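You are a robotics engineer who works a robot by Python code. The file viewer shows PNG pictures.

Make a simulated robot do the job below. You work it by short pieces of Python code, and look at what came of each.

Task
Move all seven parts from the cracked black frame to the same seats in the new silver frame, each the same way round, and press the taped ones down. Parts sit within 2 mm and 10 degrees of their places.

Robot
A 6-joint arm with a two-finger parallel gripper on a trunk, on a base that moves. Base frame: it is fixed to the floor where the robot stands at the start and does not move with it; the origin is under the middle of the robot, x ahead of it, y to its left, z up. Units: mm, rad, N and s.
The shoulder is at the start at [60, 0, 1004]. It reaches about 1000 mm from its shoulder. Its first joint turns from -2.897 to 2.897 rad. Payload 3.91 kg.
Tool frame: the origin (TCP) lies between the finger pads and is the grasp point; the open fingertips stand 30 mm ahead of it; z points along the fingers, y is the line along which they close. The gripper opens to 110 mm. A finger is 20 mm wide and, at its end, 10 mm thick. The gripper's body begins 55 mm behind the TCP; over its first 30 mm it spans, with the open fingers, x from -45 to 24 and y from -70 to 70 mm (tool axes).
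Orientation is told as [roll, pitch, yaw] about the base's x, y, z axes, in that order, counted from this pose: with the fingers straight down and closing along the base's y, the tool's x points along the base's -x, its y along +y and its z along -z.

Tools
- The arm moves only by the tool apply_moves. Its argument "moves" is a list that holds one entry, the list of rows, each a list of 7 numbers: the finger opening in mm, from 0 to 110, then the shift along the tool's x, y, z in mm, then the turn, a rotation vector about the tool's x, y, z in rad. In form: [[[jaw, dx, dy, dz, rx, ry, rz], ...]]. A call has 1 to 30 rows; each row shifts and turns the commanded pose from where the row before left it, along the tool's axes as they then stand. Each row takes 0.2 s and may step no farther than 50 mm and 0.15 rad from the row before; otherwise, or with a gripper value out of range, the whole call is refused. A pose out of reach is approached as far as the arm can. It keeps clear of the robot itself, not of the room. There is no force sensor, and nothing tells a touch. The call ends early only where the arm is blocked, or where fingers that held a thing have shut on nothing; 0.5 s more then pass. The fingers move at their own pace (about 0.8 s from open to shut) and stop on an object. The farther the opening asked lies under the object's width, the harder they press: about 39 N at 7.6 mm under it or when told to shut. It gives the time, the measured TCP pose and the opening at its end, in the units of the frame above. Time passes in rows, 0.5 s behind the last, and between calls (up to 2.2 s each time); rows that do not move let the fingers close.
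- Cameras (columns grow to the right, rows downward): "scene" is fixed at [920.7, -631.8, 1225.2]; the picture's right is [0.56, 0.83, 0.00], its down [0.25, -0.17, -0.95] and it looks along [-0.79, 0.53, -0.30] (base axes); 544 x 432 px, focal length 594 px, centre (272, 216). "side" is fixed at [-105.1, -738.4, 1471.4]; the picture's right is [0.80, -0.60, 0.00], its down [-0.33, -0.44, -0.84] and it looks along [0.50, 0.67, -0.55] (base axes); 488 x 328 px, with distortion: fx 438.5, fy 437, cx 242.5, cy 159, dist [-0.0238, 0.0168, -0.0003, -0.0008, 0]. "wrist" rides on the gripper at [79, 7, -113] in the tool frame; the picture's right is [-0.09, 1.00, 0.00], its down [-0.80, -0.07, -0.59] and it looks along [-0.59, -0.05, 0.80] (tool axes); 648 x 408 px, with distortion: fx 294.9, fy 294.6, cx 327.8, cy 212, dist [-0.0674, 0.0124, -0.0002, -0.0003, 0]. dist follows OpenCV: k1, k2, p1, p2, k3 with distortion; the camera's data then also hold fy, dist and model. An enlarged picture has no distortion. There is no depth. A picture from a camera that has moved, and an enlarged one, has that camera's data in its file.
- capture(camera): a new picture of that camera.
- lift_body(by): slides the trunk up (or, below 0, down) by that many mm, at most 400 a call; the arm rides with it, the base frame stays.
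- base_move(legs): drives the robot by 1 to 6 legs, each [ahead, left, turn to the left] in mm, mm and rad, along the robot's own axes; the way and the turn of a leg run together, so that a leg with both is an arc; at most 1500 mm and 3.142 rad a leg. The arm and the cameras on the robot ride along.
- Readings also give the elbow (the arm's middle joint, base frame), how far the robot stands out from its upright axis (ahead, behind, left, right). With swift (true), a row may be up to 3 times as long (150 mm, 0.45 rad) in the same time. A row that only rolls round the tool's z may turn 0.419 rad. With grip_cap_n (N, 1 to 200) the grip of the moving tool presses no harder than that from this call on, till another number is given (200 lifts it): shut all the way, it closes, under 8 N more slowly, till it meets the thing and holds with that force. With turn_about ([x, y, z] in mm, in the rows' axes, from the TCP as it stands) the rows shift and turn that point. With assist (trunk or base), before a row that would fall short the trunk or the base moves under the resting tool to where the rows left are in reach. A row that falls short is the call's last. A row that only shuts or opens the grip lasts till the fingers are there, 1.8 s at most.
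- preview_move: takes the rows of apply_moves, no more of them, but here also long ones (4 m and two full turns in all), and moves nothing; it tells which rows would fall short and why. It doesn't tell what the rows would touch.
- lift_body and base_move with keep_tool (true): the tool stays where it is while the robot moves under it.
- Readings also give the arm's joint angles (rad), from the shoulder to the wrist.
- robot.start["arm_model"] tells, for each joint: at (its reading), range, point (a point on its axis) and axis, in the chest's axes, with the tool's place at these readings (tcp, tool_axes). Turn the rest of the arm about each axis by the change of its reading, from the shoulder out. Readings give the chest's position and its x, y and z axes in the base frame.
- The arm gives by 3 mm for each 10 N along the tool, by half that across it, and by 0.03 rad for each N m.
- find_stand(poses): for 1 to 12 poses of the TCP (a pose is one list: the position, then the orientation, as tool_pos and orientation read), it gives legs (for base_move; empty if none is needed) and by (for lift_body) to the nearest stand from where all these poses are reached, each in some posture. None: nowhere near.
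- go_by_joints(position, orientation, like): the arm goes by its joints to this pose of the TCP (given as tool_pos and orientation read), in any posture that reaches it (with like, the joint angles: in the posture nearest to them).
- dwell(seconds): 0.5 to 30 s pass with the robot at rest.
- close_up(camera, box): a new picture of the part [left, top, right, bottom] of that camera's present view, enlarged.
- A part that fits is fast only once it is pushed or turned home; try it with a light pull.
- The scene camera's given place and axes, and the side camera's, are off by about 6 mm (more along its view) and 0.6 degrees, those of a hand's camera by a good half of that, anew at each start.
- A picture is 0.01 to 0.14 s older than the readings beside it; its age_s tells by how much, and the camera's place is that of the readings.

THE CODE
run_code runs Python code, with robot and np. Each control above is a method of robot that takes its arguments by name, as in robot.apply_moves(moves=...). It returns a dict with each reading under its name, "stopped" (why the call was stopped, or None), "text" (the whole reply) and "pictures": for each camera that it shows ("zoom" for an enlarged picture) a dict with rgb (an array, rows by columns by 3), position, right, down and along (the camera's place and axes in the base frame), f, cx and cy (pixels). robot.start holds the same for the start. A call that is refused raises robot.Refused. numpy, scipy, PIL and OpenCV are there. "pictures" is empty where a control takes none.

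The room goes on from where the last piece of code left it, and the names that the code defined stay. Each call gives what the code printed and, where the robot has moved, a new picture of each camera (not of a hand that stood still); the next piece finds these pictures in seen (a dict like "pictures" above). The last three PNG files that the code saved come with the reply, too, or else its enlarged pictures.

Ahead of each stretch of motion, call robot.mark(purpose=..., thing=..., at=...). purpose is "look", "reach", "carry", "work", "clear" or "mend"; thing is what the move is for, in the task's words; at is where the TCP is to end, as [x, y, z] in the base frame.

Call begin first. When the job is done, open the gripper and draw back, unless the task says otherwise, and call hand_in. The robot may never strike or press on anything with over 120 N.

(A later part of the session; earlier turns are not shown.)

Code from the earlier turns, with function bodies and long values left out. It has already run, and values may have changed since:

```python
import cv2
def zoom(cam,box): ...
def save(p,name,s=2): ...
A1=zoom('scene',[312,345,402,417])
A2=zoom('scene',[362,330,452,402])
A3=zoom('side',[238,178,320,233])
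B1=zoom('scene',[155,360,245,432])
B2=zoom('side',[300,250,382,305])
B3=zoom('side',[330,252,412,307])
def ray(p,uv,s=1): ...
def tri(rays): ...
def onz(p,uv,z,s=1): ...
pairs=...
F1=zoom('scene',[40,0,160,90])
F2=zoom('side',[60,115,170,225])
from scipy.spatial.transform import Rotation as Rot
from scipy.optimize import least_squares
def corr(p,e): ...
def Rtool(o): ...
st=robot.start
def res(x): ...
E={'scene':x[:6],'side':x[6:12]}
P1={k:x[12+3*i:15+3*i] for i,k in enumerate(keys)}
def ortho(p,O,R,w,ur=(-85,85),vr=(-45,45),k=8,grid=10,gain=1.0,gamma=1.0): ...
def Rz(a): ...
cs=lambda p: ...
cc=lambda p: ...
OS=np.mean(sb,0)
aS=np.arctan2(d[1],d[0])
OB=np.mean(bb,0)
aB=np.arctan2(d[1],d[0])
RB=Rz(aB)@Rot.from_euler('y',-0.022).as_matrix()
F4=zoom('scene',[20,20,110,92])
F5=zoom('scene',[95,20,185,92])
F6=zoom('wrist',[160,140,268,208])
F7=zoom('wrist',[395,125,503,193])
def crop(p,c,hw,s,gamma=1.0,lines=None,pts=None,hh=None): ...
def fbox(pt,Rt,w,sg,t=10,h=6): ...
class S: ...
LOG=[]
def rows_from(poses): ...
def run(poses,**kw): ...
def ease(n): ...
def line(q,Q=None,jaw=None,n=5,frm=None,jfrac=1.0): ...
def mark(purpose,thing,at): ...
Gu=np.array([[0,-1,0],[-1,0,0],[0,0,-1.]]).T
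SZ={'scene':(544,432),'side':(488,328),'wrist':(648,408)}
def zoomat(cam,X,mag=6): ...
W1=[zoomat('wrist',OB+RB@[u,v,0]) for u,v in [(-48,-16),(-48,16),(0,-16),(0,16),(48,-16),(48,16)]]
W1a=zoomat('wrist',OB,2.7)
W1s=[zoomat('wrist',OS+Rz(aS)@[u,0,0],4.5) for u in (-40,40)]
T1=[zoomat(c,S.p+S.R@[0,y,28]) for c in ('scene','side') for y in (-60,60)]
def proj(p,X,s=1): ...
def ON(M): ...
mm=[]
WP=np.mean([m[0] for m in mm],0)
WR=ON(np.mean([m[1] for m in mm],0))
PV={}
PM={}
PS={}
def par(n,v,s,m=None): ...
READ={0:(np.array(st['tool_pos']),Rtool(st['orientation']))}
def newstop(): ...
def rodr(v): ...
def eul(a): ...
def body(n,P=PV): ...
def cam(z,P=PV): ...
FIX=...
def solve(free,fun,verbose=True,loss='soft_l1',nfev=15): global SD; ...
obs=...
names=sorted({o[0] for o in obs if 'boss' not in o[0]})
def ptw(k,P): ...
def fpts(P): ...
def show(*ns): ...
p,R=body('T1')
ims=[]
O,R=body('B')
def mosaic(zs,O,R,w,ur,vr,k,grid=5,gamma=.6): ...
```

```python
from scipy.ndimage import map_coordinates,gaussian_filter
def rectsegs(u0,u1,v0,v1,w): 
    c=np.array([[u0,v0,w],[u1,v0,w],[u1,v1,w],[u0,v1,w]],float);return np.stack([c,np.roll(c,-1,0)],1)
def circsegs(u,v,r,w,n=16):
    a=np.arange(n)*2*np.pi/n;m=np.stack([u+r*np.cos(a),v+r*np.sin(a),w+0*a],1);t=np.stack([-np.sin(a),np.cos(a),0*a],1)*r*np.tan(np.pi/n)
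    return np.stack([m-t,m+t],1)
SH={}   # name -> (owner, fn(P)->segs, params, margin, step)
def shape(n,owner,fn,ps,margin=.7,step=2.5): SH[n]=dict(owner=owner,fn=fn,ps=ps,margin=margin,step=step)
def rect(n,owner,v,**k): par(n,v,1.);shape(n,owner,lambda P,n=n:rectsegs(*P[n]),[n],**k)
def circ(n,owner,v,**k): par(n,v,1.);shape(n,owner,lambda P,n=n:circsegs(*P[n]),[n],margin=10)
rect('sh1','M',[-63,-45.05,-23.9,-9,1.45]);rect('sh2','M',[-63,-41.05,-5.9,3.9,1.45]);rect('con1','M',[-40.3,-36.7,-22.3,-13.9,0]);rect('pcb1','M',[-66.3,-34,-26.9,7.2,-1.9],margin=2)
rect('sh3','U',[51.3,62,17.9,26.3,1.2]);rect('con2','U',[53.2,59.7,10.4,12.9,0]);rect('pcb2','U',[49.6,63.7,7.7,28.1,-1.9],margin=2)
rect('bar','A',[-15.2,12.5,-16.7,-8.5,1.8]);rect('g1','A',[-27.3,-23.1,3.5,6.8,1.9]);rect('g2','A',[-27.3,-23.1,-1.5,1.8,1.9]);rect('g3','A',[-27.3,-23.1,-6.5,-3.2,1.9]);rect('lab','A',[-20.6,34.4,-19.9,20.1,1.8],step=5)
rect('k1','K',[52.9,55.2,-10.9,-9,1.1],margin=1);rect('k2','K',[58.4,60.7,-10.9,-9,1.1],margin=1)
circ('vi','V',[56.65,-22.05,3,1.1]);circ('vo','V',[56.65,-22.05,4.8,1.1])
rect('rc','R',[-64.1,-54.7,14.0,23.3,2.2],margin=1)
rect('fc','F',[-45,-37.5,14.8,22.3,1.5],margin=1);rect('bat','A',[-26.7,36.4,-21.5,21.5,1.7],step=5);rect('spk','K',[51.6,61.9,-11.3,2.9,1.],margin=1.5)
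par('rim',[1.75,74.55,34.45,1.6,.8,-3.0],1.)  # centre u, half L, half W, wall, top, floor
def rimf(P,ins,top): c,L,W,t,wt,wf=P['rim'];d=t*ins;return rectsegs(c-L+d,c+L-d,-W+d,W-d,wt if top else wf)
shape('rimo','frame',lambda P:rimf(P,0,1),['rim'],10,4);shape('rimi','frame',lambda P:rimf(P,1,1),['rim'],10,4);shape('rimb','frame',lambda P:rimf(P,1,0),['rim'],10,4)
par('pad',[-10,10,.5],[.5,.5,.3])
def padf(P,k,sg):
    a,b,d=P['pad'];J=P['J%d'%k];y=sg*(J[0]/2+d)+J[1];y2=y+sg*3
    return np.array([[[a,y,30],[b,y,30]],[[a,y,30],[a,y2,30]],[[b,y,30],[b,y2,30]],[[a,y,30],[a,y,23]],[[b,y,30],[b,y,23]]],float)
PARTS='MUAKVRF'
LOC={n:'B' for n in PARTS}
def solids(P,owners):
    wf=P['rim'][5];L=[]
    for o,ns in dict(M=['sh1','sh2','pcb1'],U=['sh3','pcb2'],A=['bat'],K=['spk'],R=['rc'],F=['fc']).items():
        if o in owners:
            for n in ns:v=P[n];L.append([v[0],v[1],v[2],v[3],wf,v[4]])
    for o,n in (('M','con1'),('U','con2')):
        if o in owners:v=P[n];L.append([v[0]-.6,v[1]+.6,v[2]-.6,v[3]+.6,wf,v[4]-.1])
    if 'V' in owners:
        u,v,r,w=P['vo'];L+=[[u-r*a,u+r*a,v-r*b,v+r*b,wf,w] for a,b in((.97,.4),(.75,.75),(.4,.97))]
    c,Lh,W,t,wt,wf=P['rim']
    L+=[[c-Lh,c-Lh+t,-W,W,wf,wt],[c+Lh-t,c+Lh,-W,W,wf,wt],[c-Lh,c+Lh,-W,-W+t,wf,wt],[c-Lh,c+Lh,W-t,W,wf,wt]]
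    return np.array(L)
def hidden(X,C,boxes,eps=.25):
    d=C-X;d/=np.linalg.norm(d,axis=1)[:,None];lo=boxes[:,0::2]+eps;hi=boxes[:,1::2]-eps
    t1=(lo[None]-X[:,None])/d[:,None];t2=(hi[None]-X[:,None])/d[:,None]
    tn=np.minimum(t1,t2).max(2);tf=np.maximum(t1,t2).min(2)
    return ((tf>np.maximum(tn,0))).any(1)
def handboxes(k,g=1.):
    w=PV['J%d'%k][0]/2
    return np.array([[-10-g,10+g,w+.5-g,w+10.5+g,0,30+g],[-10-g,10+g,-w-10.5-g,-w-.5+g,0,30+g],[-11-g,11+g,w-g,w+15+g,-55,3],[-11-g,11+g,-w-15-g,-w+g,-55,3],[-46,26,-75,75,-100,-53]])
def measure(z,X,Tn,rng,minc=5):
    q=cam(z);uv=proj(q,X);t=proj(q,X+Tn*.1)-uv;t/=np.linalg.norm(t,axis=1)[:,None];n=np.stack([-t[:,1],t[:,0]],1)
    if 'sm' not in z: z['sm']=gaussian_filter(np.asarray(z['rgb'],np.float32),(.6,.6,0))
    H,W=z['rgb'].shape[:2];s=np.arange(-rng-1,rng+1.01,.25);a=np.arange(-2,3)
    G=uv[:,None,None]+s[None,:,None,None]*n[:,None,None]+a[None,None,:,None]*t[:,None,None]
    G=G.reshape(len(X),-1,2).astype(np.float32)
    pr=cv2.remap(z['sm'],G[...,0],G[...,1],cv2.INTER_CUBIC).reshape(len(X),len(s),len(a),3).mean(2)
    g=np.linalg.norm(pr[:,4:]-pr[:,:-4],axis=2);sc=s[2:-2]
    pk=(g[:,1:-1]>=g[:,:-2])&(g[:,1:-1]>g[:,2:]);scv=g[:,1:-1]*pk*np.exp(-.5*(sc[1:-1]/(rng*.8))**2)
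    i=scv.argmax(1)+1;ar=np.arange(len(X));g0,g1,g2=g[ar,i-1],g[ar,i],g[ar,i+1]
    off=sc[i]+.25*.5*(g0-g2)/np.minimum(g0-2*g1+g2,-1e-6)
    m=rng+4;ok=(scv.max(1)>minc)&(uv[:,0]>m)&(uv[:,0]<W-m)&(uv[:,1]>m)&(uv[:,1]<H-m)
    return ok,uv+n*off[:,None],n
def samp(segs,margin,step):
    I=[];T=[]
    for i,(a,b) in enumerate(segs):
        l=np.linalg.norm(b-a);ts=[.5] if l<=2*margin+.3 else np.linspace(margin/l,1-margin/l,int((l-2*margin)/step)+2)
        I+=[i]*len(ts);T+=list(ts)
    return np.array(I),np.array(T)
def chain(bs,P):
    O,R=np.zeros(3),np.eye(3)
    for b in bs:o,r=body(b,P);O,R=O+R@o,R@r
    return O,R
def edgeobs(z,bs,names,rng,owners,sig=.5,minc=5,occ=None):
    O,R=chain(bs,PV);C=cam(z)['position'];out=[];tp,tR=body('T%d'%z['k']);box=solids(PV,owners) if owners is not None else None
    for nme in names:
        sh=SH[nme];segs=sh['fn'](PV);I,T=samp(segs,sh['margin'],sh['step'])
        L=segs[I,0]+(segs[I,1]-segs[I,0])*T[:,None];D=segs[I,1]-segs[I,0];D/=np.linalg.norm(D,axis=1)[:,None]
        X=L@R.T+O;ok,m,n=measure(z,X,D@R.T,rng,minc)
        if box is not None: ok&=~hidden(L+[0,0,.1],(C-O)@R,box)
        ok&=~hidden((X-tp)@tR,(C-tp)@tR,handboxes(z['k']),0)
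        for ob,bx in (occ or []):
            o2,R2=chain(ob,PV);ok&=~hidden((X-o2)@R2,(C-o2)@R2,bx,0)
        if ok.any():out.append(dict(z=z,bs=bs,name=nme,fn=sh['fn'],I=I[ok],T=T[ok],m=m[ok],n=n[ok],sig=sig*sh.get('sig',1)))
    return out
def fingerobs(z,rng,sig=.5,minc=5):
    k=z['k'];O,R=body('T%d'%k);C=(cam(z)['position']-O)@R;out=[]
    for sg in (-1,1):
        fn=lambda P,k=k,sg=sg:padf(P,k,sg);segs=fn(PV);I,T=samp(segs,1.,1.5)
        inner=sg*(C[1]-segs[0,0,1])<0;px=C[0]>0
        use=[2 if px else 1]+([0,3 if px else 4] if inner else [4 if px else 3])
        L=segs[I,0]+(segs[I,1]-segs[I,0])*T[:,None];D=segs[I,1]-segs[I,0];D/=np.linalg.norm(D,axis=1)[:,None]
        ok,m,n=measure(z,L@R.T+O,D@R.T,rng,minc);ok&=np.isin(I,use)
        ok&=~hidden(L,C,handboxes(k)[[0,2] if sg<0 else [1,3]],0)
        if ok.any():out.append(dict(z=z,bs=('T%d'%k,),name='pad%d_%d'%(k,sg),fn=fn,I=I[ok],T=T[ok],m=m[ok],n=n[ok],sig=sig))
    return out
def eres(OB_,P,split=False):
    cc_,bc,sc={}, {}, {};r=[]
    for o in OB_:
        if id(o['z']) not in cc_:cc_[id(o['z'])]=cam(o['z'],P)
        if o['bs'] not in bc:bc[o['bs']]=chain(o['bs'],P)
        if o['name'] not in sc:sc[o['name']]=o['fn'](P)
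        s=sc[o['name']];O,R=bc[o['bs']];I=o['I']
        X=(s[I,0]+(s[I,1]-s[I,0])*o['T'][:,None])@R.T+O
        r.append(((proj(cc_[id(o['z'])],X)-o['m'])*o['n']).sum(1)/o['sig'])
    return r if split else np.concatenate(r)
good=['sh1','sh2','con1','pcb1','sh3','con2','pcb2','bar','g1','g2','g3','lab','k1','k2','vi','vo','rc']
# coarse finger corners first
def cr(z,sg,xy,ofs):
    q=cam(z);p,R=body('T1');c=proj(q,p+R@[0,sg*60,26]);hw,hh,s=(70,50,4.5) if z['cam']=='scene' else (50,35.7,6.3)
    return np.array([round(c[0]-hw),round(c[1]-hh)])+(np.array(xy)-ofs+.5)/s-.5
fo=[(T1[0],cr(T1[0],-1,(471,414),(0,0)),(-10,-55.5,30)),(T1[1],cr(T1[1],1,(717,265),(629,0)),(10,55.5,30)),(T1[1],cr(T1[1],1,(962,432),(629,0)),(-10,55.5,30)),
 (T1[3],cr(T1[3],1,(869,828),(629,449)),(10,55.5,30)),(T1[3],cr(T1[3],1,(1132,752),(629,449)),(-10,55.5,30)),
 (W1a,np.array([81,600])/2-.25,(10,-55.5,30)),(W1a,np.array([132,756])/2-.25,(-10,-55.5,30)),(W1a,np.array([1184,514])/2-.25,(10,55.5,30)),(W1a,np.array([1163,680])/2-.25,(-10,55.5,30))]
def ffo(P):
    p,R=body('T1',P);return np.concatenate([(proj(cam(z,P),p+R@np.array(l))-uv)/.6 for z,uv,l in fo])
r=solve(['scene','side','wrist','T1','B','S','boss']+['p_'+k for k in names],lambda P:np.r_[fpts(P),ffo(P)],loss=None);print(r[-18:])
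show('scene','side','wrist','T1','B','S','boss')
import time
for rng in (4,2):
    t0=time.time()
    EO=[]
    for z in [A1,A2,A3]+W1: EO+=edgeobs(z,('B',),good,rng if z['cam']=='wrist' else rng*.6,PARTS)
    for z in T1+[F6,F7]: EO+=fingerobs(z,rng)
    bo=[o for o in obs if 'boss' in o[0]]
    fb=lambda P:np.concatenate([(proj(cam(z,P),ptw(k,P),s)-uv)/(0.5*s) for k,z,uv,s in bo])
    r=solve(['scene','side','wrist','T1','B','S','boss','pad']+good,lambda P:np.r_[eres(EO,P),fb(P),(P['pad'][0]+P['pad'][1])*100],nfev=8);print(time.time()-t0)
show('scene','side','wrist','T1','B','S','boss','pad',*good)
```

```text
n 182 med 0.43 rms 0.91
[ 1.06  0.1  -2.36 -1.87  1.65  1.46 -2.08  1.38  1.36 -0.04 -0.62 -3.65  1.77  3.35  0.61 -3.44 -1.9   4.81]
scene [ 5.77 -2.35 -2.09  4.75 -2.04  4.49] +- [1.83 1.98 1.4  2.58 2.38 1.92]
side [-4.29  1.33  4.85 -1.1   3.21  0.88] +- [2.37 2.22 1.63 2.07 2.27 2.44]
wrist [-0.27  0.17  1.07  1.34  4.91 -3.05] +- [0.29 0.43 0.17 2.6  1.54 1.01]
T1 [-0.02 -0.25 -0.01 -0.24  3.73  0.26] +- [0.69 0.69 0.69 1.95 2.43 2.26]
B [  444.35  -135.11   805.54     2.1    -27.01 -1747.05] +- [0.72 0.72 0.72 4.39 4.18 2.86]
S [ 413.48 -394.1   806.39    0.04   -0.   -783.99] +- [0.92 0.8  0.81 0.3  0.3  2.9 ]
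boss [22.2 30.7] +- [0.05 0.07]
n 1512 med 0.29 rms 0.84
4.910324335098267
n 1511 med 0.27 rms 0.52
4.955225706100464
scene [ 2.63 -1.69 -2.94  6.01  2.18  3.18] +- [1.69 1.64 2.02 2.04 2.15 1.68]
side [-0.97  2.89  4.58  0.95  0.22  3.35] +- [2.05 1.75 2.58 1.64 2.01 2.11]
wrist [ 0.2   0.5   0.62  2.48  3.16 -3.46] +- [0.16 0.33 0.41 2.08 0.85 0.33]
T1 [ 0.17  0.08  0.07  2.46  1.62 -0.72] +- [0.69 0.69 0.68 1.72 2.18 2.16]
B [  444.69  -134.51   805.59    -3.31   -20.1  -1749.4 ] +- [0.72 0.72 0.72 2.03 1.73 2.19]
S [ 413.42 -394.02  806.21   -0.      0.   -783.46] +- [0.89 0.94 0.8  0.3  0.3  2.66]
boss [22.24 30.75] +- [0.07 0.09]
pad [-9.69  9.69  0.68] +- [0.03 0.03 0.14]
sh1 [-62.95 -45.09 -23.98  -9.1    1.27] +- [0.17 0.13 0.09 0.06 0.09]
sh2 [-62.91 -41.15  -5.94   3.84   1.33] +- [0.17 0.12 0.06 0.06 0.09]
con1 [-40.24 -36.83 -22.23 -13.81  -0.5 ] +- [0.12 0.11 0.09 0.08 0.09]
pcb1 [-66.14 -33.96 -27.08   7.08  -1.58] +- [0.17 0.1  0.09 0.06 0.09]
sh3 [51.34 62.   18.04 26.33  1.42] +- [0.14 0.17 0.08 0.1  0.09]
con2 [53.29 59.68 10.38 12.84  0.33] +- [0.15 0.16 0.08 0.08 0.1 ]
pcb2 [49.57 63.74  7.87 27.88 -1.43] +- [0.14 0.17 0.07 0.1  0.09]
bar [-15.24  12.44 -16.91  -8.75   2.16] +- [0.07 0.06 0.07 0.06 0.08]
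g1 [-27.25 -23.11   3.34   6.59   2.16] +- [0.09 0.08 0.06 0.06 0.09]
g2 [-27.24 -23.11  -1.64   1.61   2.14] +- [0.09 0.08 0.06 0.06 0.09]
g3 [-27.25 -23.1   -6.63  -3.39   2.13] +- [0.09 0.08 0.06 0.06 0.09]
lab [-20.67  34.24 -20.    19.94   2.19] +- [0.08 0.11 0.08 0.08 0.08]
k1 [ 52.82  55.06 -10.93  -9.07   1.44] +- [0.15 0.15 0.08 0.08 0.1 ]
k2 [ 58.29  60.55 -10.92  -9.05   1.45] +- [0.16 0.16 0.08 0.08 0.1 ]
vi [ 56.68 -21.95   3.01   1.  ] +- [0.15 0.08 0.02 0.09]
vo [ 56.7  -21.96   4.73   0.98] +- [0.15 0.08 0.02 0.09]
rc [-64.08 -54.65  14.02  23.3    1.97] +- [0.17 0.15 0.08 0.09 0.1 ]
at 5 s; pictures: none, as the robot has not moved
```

```python
def overlay(z,EOs,s=2,gamma=.6,extra=None):
    im=cv2.resize(np.asarray(z['rgb'],np.uint8),None,fx=s,fy=s,interpolation=cv2.INTER_CUBIC);im=np.ascontiguousarray((255*(im/255.)**gamma).astype(np.uint8));q=cam(z)
    for o in EOs:
        if o['z'] is not z:continue
        sg=o['fn'](PV);O,R=chain(o['bs'],PV);I=o['I'];X=(sg[I,0]+(sg[I,1]-sg[I,0])*o['T'][:,None])@R.T+O
        for a,b in zip(proj(q,X,s),(o['m']+.5)*s-.5):
            cv2.circle(im,tuple(int(v) for v in np.round(b*16)),22,(0,255,0),-1,cv2.LINE_AA,4);cv2.circle(im,tuple(int(v) for v in np.round(a*16)),14,(255,0,0),-1,cv2.LINE_AA,4)
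    for L in (extra or []): cv2.polylines(im,[np.round(proj(q,L,s)*16).astype(np.int32)],False,(255,255,0),1,cv2.LINE_AA,4)
    return im
PV['bat'][4]=2.05;PV['spk'][4]=1.3;PV['fc'][4]=1.2
more=['rimo','rimi','rimb','fc','bat','spk']
for rng in (3.5,2):
    EO=[]
    for z in [A1,A2,A3]+W1: EO+=edgeobs(z,('B',),good,2,PARTS)+edgeobs(z,('B',),more,rng if z['cam']=='wrist' else rng*.7,PARTS,sig=.8,minc=2.5)
    for z in [B1,B2,B3]+W1s: EO+=edgeobs(z,('S',),more[:3],rng*.8,'',sig=.8,minc=2.5)
    for z in T1+[F6,F7]: EO+=fingerobs(z,2)
    r=solve(['scene','side','wrist','T1','B','S','boss','pad','rim','fc','bat','spk']+good,lambda P:np.r_[eres(EO,P),fb(P),(P['pad'][0]+P['pad'][1])*100],nfev=10)
show('scene','side','wrist','T1','B','S','boss','pad','rim','fc','bat','spk',*good)
save(overlay(A2,EO,2.4),'a.png',1);save(overlay(B1,EO,2.4,1),'b.png',1);save(overlay(W1[1],EO,2),'c.png',1)
```

```text
n 3381 med 0.37 rms 0.82
n 3398 med 0.38 rms 0.66
scene [ 2.7  -2.8  -2.6   4.99  2.76  5.65] +- [1.61 0.9  1.9  0.73 2.07 0.88]
side [-0.91  3.38  6.22  1.24  0.37  1.85] +- [1.85 1.   2.41 0.72 1.82 1.29]
wrist [ 0.37  0.55  0.62  2.77  2.23 -3.6 ] +- [0.14 0.31 0.38 1.95 0.73 0.31]
T1 [ 0.35  0.17  0.1  -0.22  1.01 -1.34] +- [0.69 0.68 0.68 0.87 1.95 2.14]
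B [  444.83  -134.66   805.84    -1.     -22.49 -1750.08] +- [0.69 0.69 0.71 0.74 0.64 2.15]
S [ 413.44 -394.07  807.03    0.02    0.06 -784.55] +- [0.85 0.9  0.72 0.3  0.3  2.18]
boss [22.23 30.67] +- [0.07 0.08]
pad [-9.68  9.68  0.68] +- [0.03 0.03 0.13]
rim [ 1.79 74.82 34.6   1.81  0.62 -2.59] +- [0.04 0.18 0.08 0.01 0.04 0.05]
fc [-45.05 -37.53  15.08  22.16   0.94] +- [0.12 0.11 0.06 0.07 0.07]
bat [-26.62  36.84 -21.43  21.46   1.77] +- [0.08 0.1  0.05 0.06 0.05]
spk [ 51.59  62.11 -10.84   2.65   1.1 ] +- [0.13 0.15 0.05 0.04 0.06]
sh1 [-62.91 -45.06 -23.92  -9.05   1.18] +- [0.15 0.12 0.06 0.03 0.05]
sh2 [-62.87 -41.12  -5.89   3.88   1.2 ] +- [0.15 0.11 0.02 0.02 0.05]
con1 [-40.21 -36.8  -22.17 -13.77  -0.58] +- [0.11 0.1  0.06 0.05 0.06]
pcb1 [-66.04 -33.92 -27.04   7.04  -1.57] +- [0.16 0.09 0.07 0.02 0.05]
sh3 [51.34 62.   18.07 26.36  1.27] +- [0.13 0.15 0.05 0.07 0.05]
con2 [53.29 59.7  10.41 12.86  0.21] +- [0.14 0.15 0.04 0.05 0.06]
pcb2 [49.56 63.74  7.9  27.92 -1.56] +- [0.12 0.16 0.03 0.08 0.05]
bar [-15.24  12.43 -16.86  -8.7    2.07] +- [0.06 0.05 0.04 0.02 0.05]
g1 [-27.23 -23.09   3.39   6.63   2.02] +- [0.08 0.07 0.02 0.03 0.05]
g2 [-27.22 -23.09  -1.59   1.65   2.02] +- [0.08 0.07 0.02 0.02 0.05]
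g3 [-27.23 -23.09  -6.58  -3.34   2.02] +- [0.08 0.07 0.03 0.02 0.05]
lab [-20.66  34.24 -19.95  19.97   2.06] +- [0.06 0.09 0.05 0.05 0.05]
k1 [ 52.81  55.05 -10.89  -9.03   1.35] +- [0.14 0.14 0.05 0.05 0.07]
k2 [ 58.28  60.53 -10.89  -9.01   1.36] +- [0.15 0.15 0.05 0.05 0.07]
vi [ 56.67 -21.92   3.01   0.94] +- [0.14 0.06 0.02 0.05]
vo [ 56.75 -21.85   4.76   0.67] +- [0.14 0.06 0.02 0.06]
rc [-64.03 -54.63  14.07  23.34   1.8 ] +- [0.16 0.14 0.05 0.07 0.06]
at 5 s; pictures: a.png, b.png, c.png
```

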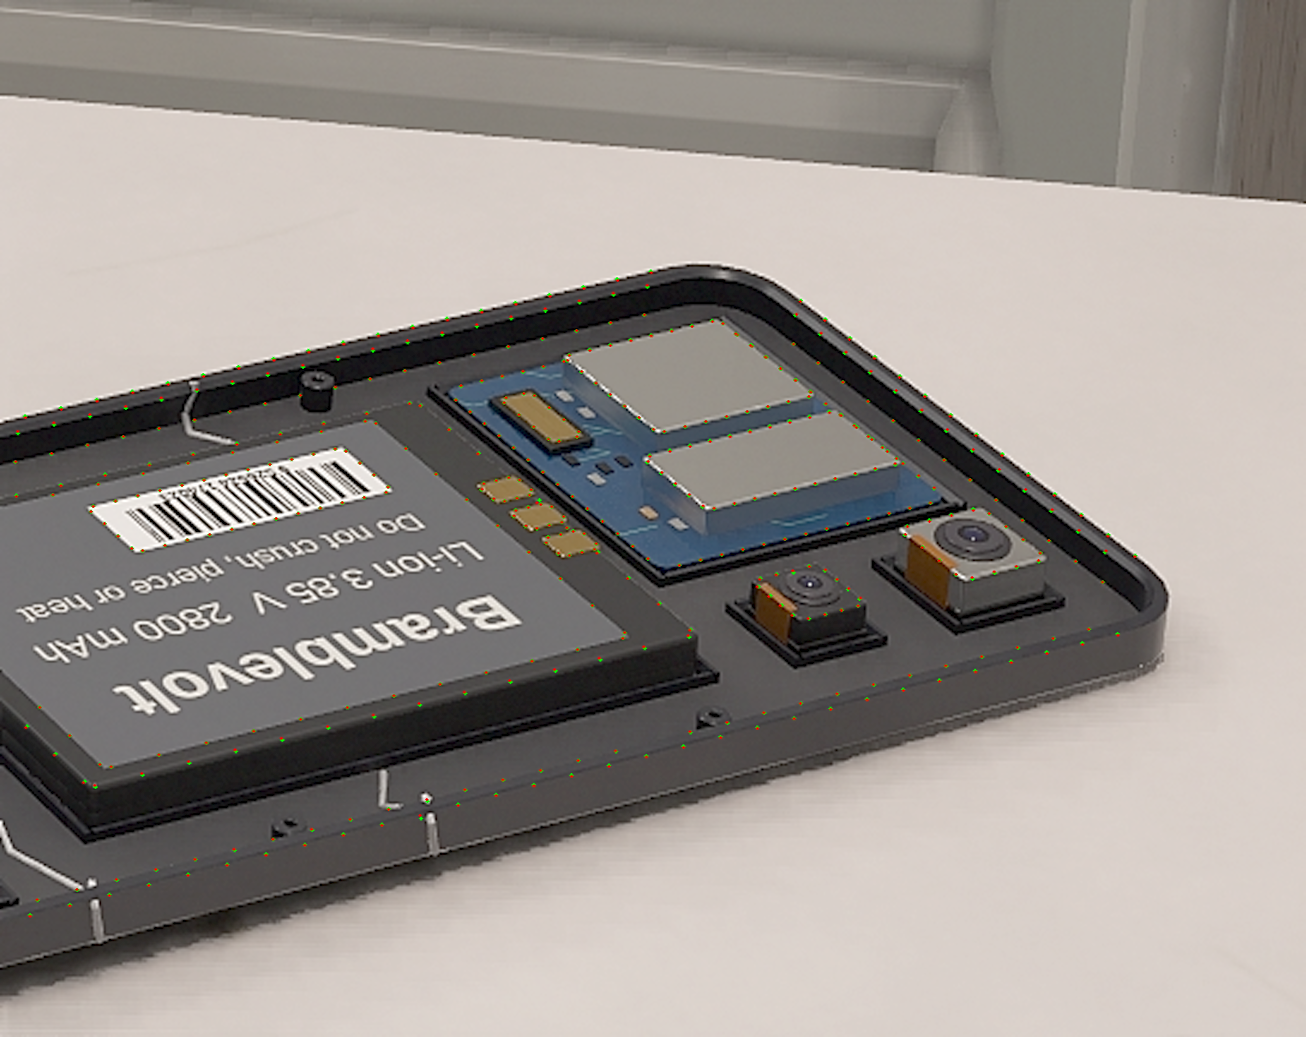

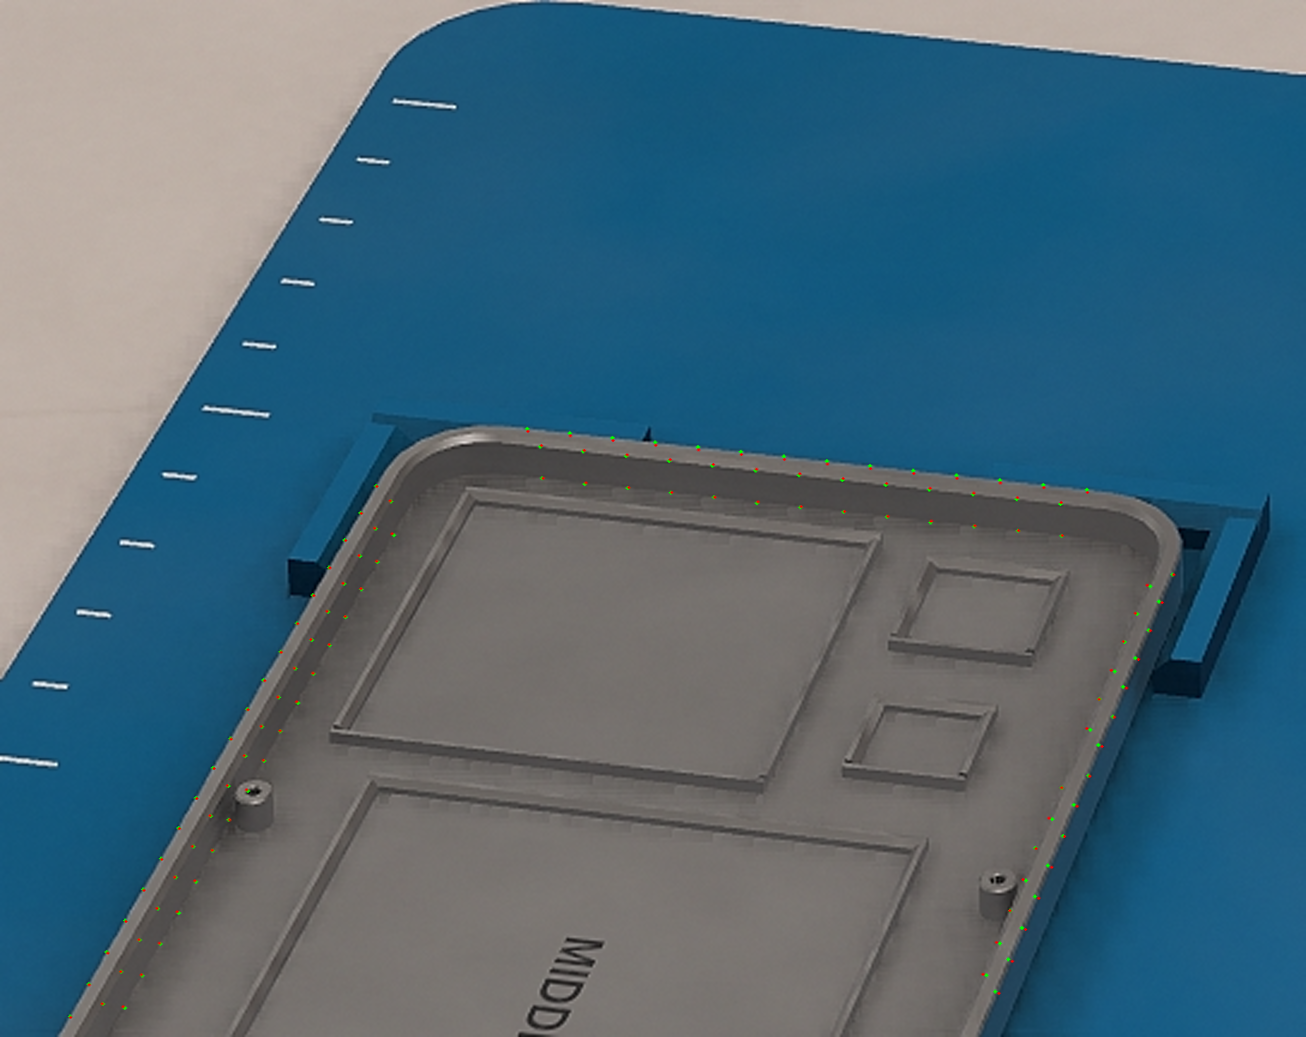

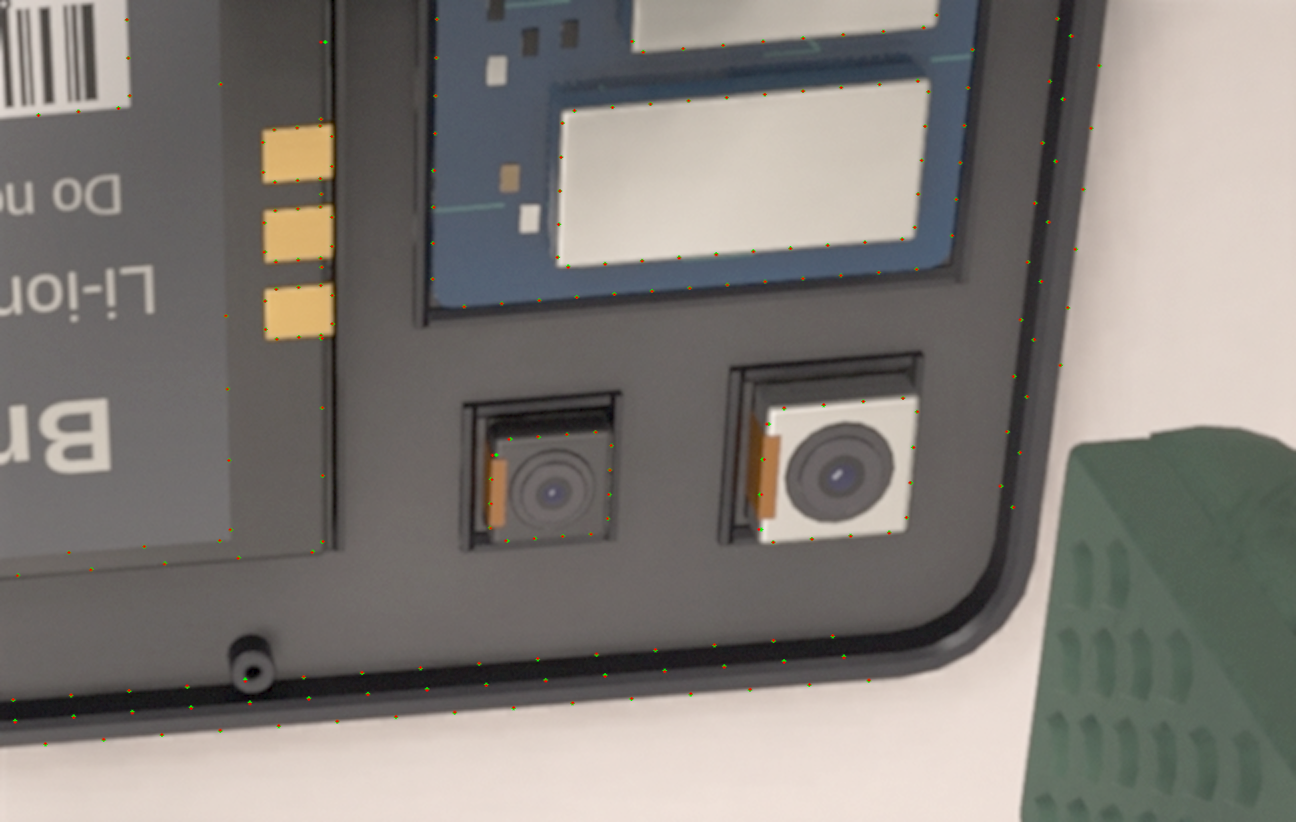

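```python
CAL=list(EO)
def actual(): return body('T%d'%len(LOG))
def tocmd(q,Q):
    p,R=actual()
    return q+(S.p-p),Q@R.T@S.R
def tip(fr,l,G):
    O,R=body(fr);Q=R@G;return O+R@np.array(l,float)-30*Q[:,2],Q
def rel(fr,G):
    O,R=body(fr);p,Q=actual();return R.T@(p+30*Q[:,2]-O),1000*Rot.from_matrix(R.T@Q@G.T).as_rotvec()
mark('reach','battery',tip('B',[5,0,-.6],Gu)[0])
q,Q=tocmd(*tip('B',[5,0,6],Gu))
r=run(line(q,Q,68,n=6));k=newstop()
O,R=body('B')
W2=[zoomat('wrist',O+R@[u,v,0],5) for u,v in [(-52,-16),(-52,16),(0,-16),(5,12),(54,-16),(54,16)]]
p,Q=actual()
W2f=[zoomat('wrist',p+Q@[0,y,28]) for y in (-36,36)]
T2=[zoomat(c,p+Q@[0,0,28]) for c in ('scene','side')]
save(np.vstack([np.hstack([W2[4]['rgb'],W2[0]['rgb']]),np.hstack([W2f[0]['rgb'],W2f[1]['rgb']])]),'w.png',1);save(T2[0],'a.png');save(T2[1],'b.png')
z=W2[0];R_=Rtool(z['to']);print(R_.T@(z['position']-z['tp']),1000*Rot.from_matrix(ON(np.array([z['right'],z['down'],z['along']]).T)@WR.T@R_.T).as_rotvec())
```

```text
t 6.5 stopped None cmd [ 443.4  -141.23  843.57] read-cmd [ 1.8   2.23 -0.67] rot err mrad [ 3.31 -4.71 -0.93] jaw 68 67.7
[  76.34    5.69 -112.81] [0.25 2.08 0.2 ]
at 6 s; pictures: scene, wrist, side, w.png, a.png, b.png
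```

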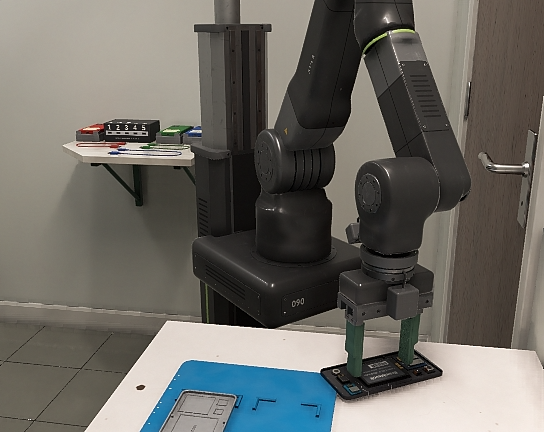

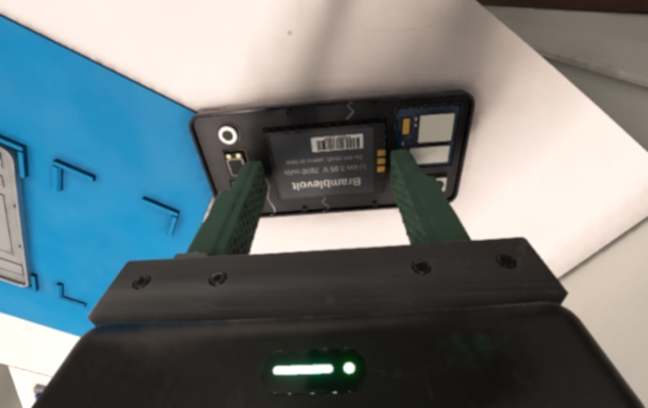

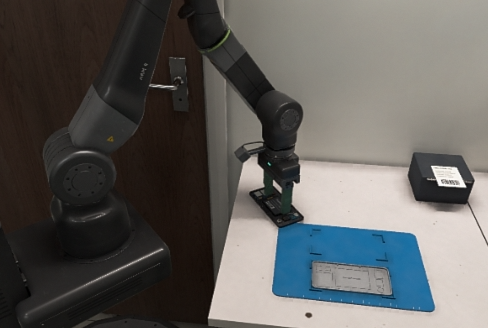

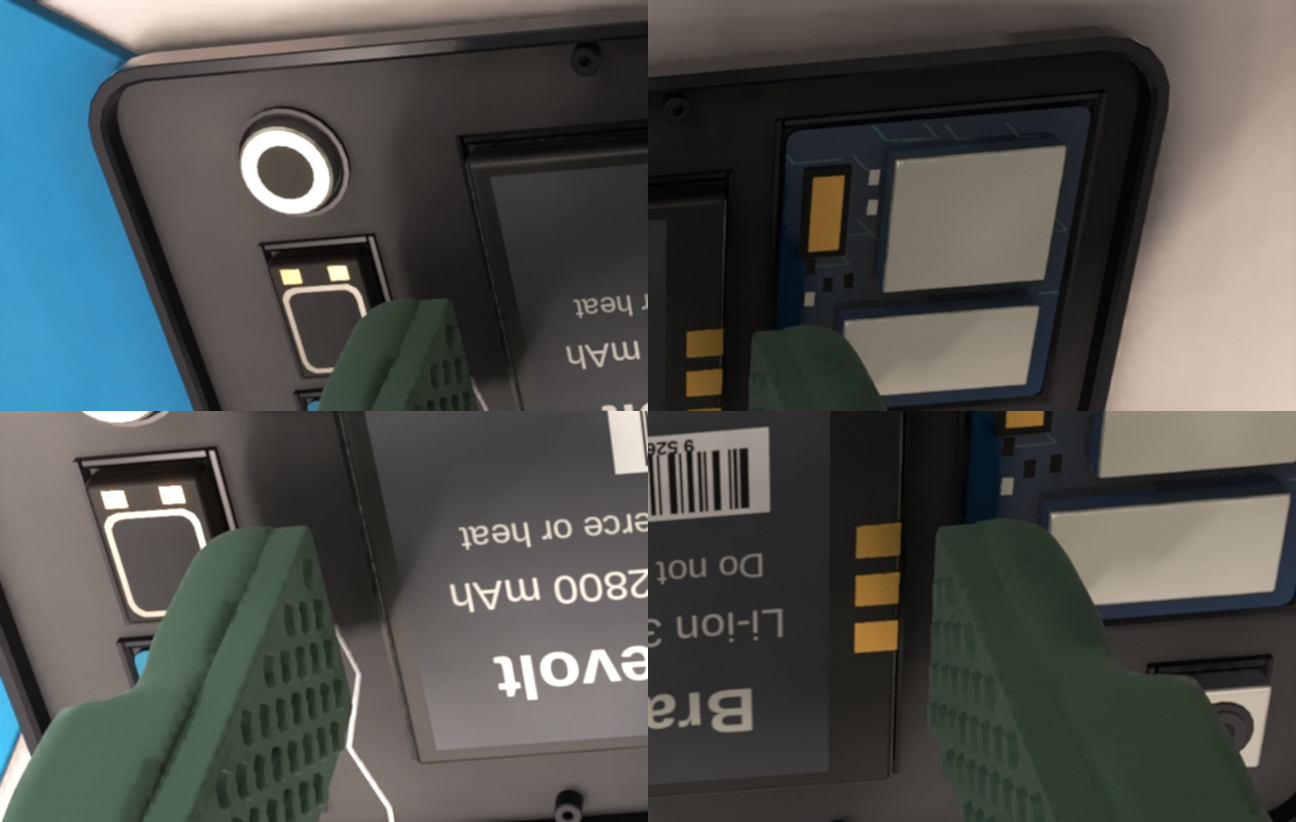

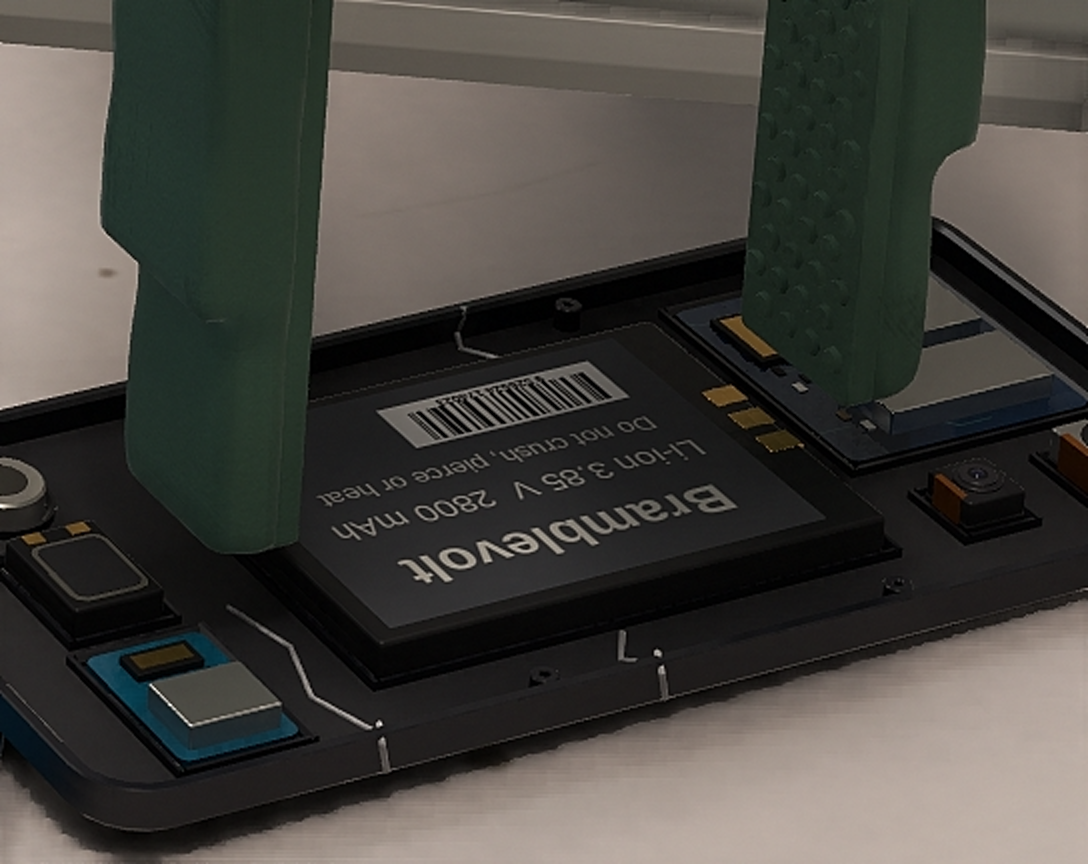

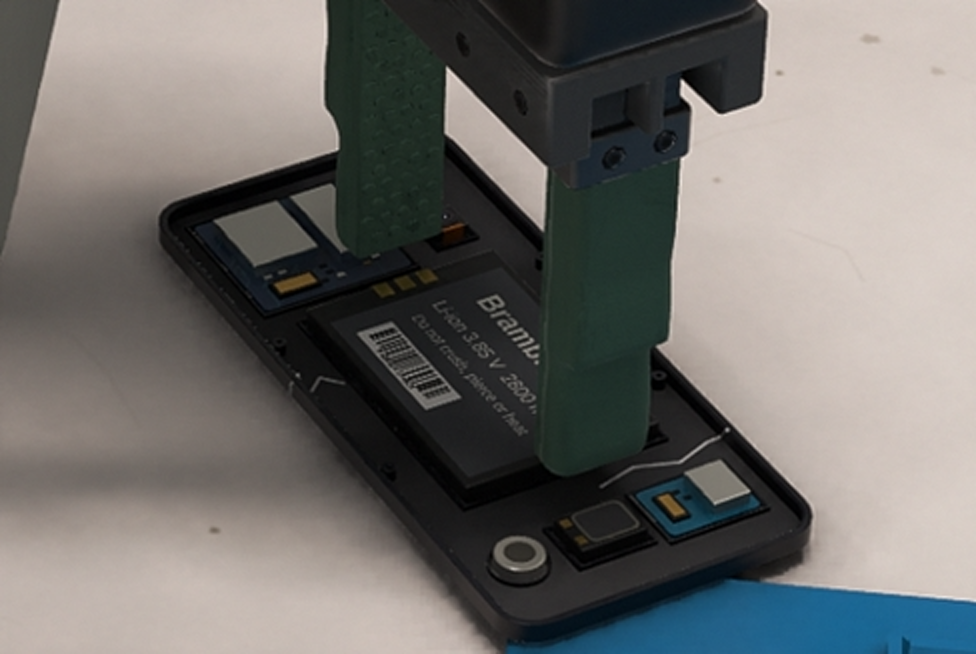

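```python
def setT(k,p,R):
    PV['T%d'%k]=np.r_[p-READ[k][0],Rot.from_matrix(R@READ[k][1].T).as_rotvec()]
def predictT(k):
    p,R=body('T%d'%(k-1));a,b=LOG[k-2],LOG[k-1]
    setT(k,p+b[0]-a[0],b[1]@a[1].T@R)
def coarse(zs,bs,names,owners,move,rad=3,occ=None,step=.15):
    # grid search of an xy shift of the seen things that best matches the edges
    O,R=chain(bs,PV);g=np.arange(-rad,rad+.01,step);D=np.array([[a,b,0] for a in g for b in g]);tot=np.zeros(len(D))
    for z in zs:
        q=cam(z);sm=gaussian_filter(np.sqrt(np.asarray(z['rgb'],np.float32)),(1.5,1.5,0));gy,gx=np.gradient(sm,axis=(0,1))
        for o in edgeobs(z,bs,names,2,owners,minc=-1,occ=occ):
            s=o['fn'](PV);I=o['I'];X=(s[I,0]+(s[I,1]-s[I,0])*o['T'][:,None])@R.T+O
            uv=proj(q,X[None]+D[:,None]).astype(np.float32)
            a=cv2.remap(gx,uv[...,0],uv[...,1],cv2.INTER_LINEAR).reshape(len(D),-1,3);b=cv2.remap(gy,uv[...,0],uv[...,1],cv2.INTER_LINEAR).reshape(len(D),-1,3)
            tot+=np.sqrt(np.linalg.norm(a*o['n'][None,:,0,None]+b*o['n'][None,:,1,None],axis=2)).sum(1)
    d=D[tot.argmax()]
    if move[0]=='T':PV[move][:3]-=d
    else:PV[move][:3]+=chain(bs[:-1],PV)[1].T@d
    return d
predictT(2);print(coarse(W2,('B',),good+more,PARTS,'T2'))
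for rng in (5,3):
    EO=[]
    for z in W2+W2f: EO+=edgeobs(z,('B',),good,rng,PARTS)+edgeobs(z,('B',),more,rng,PARTS,sig=.8,minc=2.5)
    solve(['T2'],lambda P:eres(EO,P));print(rel('B',Gu))
PS['T1']=np.array([1,1,1,.003,.003,.003]);PS['T2']=PS['T1'].copy();PS['J2']=np.array([.2,.05])
for rng in (3,2):
    EO=[]
    for z in W2+W2f+T2: EO+=edgeobs(z,('B',),good,2,PARTS)+edgeobs(z,('B',),more,2,PARTS,sig=.8,minc=2.5)
    for z in W2f+T2: EO+=fingerobs(z,rng,minc=3)
    r=solve(['scene','side','wrist','T1','T2','J2','B','S','boss','pad','rim','fc','bat','spk']+good,lambda P:np.r_[eres(CAL+EO,P),fb(P),(P['pad'][0]+P['pad'][1])*100],nfev=8)
show('scene','side','wrist','T1','T2','J2','B','S','boss','pad','rim','fc','bat','spk',*good);print(rel('B',Gu))
for k in (1,2):p,R=body('T%d'%k);print(p-LOG[k-1][0],1000*Rot.from_matrix(R@LOG[k-1][1].T).as_rotvec())
for o,rr in zip(CAL+EO,eres(CAL+EO,PV,True)):
    if o['name'][:3]=='pad':print(o['name'],o['z']['cam'],{int(i):round(float(np.median(rr[o['I']==i])*.5),2) for i in set(o['I'])})
save(overlay(T2[0],EO,2.4),'a.png',1);save(overlay(W2f[0],EO,2),'b.png',1);save(overlay(W2f[1],EO,2),'c.png',1)
```

```text
[-1.95  0.3   0.  ]
n 858 med 1.08 rms 2.94
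(array([5.18, 1.63, 6.5 ]), array([10.84, 14.  ,  4.15]))
n 875 med 0.55 rms 2.47
(array([5.31, 1.13, 7.59]), array([1.9 , 6.69, 0.48]))
n 5358 med 0.43 rms 0.81
n 5391 med 0.42 rms 0.75
scene [ 3.87 -2.57 -3.75  4.91  2.53  5.56] +- [1.39 0.89 1.74 0.66 1.7  0.79]
side [-1.    3.28  6.48  1.47  0.72  1.9 ] +- [1.58 0.99 2.2  0.69 1.5  1.08]
wrist [ 0.32  0.85  0.63  4.45  2.49 -3.59] +- [0.11 0.25 0.34 1.58 0.61 0.28]
T1 [ 1.26  0.93 -0.17 -0.7  -0.35 -1.87] +- [0.69 0.69 0.69 0.76 1.57 1.74]
T2 [ 0.71  0.4   0.69  0.73  0.89 -1.3 ] +- [0.69 0.69 0.69 0.83 1.59 1.75]
J2 [67.8 -0. ] +- [0.09 0.01]
B [  445.82  -133.94   805.45    -1.1    -22.17 -1750.49] +- [0.69 0.69 0.7  0.67 0.61 1.76]
S [ 414.31 -393.58  806.53    0.05    0.09 -784.83] +- [0.8  0.86 0.71 0.3  0.3  1.8 ]
boss [22.24 30.7 ] +- [0.06 0.07]
pad [-9.7   9.7   0.69] +- [0.03 0.03 0.12]
rim [ 1.8  74.86 34.62  1.81  0.62 -2.57] +- [0.04 0.16 0.07 0.01 0.04 0.05]
fc [-45.08 -37.57  15.06  22.17   0.96] +- [0.11 0.1  0.06 0.06 0.06]
bat [-26.77  36.93 -21.47  21.5    1.81] +- [0.07 0.09 0.05 0.05 0.05]
spk [ 51.61  62.26 -10.89   2.62   1.18] +- [0.12 0.14 0.03 0.04 0.05]
sh1 [-62.96 -45.11 -23.95  -9.04   1.19] +- [0.14 0.1  0.05 0.02 0.05]
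sh2 [-62.95 -41.16  -5.95   3.91   1.18] +- [0.14 0.1  0.02 0.02 0.05]
con1 [-40.25 -36.83 -22.19 -13.78  -0.59] +- [0.1  0.09 0.05 0.04 0.05]
pcb1 [-66.08 -33.95 -27.06   7.04  -1.58] +- [0.14 0.08 0.06 0.02 0.05]
sh3 [51.33 62.08 18.08 26.42  1.27] +- [0.12 0.14 0.05 0.06 0.05]
con2 [53.36 59.81 10.4  12.88  0.18] +- [0.13 0.14 0.04 0.05 0.06]
pcb2 [49.6  63.77  7.92 28.07 -1.54] +- [0.11 0.14 0.03 0.07 0.05]
bar [-15.24  12.43 -16.88  -8.71   2.07] +- [0.05 0.05 0.04 0.02 0.05]
g1 [-27.24 -23.11   3.39   6.65   2.02] +- [0.07 0.06 0.02 0.02 0.05]
g2 [-27.25 -23.1   -1.6    1.66   2.03] +- [0.07 0.06 0.02 0.02 0.05]
g3 [-27.25 -23.11  -6.61  -3.34   2.03] +- [0.07 0.06 0.02 0.02 0.05]
lab [-20.67  34.24 -19.96  19.98   2.06] +- [0.06 0.08 0.04 0.04 0.05]
k1 [ 52.83  55.07 -10.87  -9.03   1.33] +- [0.12 0.12 0.04 0.04 0.06]
k2 [ 58.31  60.55 -10.88  -9.02   1.35] +- [0.13 0.13 0.04 0.04 0.06]
vi [ 56.7  -21.92   3.01   0.94] +- [0.13 0.05 0.01 0.05]
vo [ 56.79 -21.84   4.76   0.69] +- [0.13 0.05 0.01 0.06]
rc [-64.08 -54.67  14.06  23.34   1.81] +- [0.14 0.13 0.04 0.06 0.06]
(array([5.33, 0.91, 8.02]), array([ 1.06,  2.72, -1.6 ]))
[ 1.63  3.19 -1.89] [ 0.72 -3.66 -0.76]
[2.51 2.63 0.02] [ 4.04 -3.83 -2.24]
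pad1_-1 scene {1: 0.07, 3: -0.16}
pad1_1 scene {0: -0.02, 1: 0.51, 4: -0.05}
pad1_-1 side {2: -0.74, 4: -0.46}
pad1_1 side {0: 0.41, 2: -0.31}
pad1_-1 side {4: -0.53}
pad1_1 side {0: 0.44, 2: -0.27, 3: -0.12}
pad0_-1 wrist {0: -0.06, 2: 0.45, 3: -0.04}
pad0_1 wrist {0: -0.23, 2: -0.13, 3: -0.26}
pad2_-1 wrist {0: 0.02, 2: -0.57, 3: 0.12}
pad2_1 wrist {0: 0.09, 2: 0.79, 3: -0.07}
pad2_-1 scene {1: -0.62, 3: 0.06}
pad2_1 scene {0: -0.28, 1: 0.63, 4: 0.12}
pad2_-1 side {2: 0.16, 4: 0.02}
pad2_1 side {0: -0.18, 2: -0.32, 3: -0.87}
at 6 s; pictures: a.png, b.png, c.png
```

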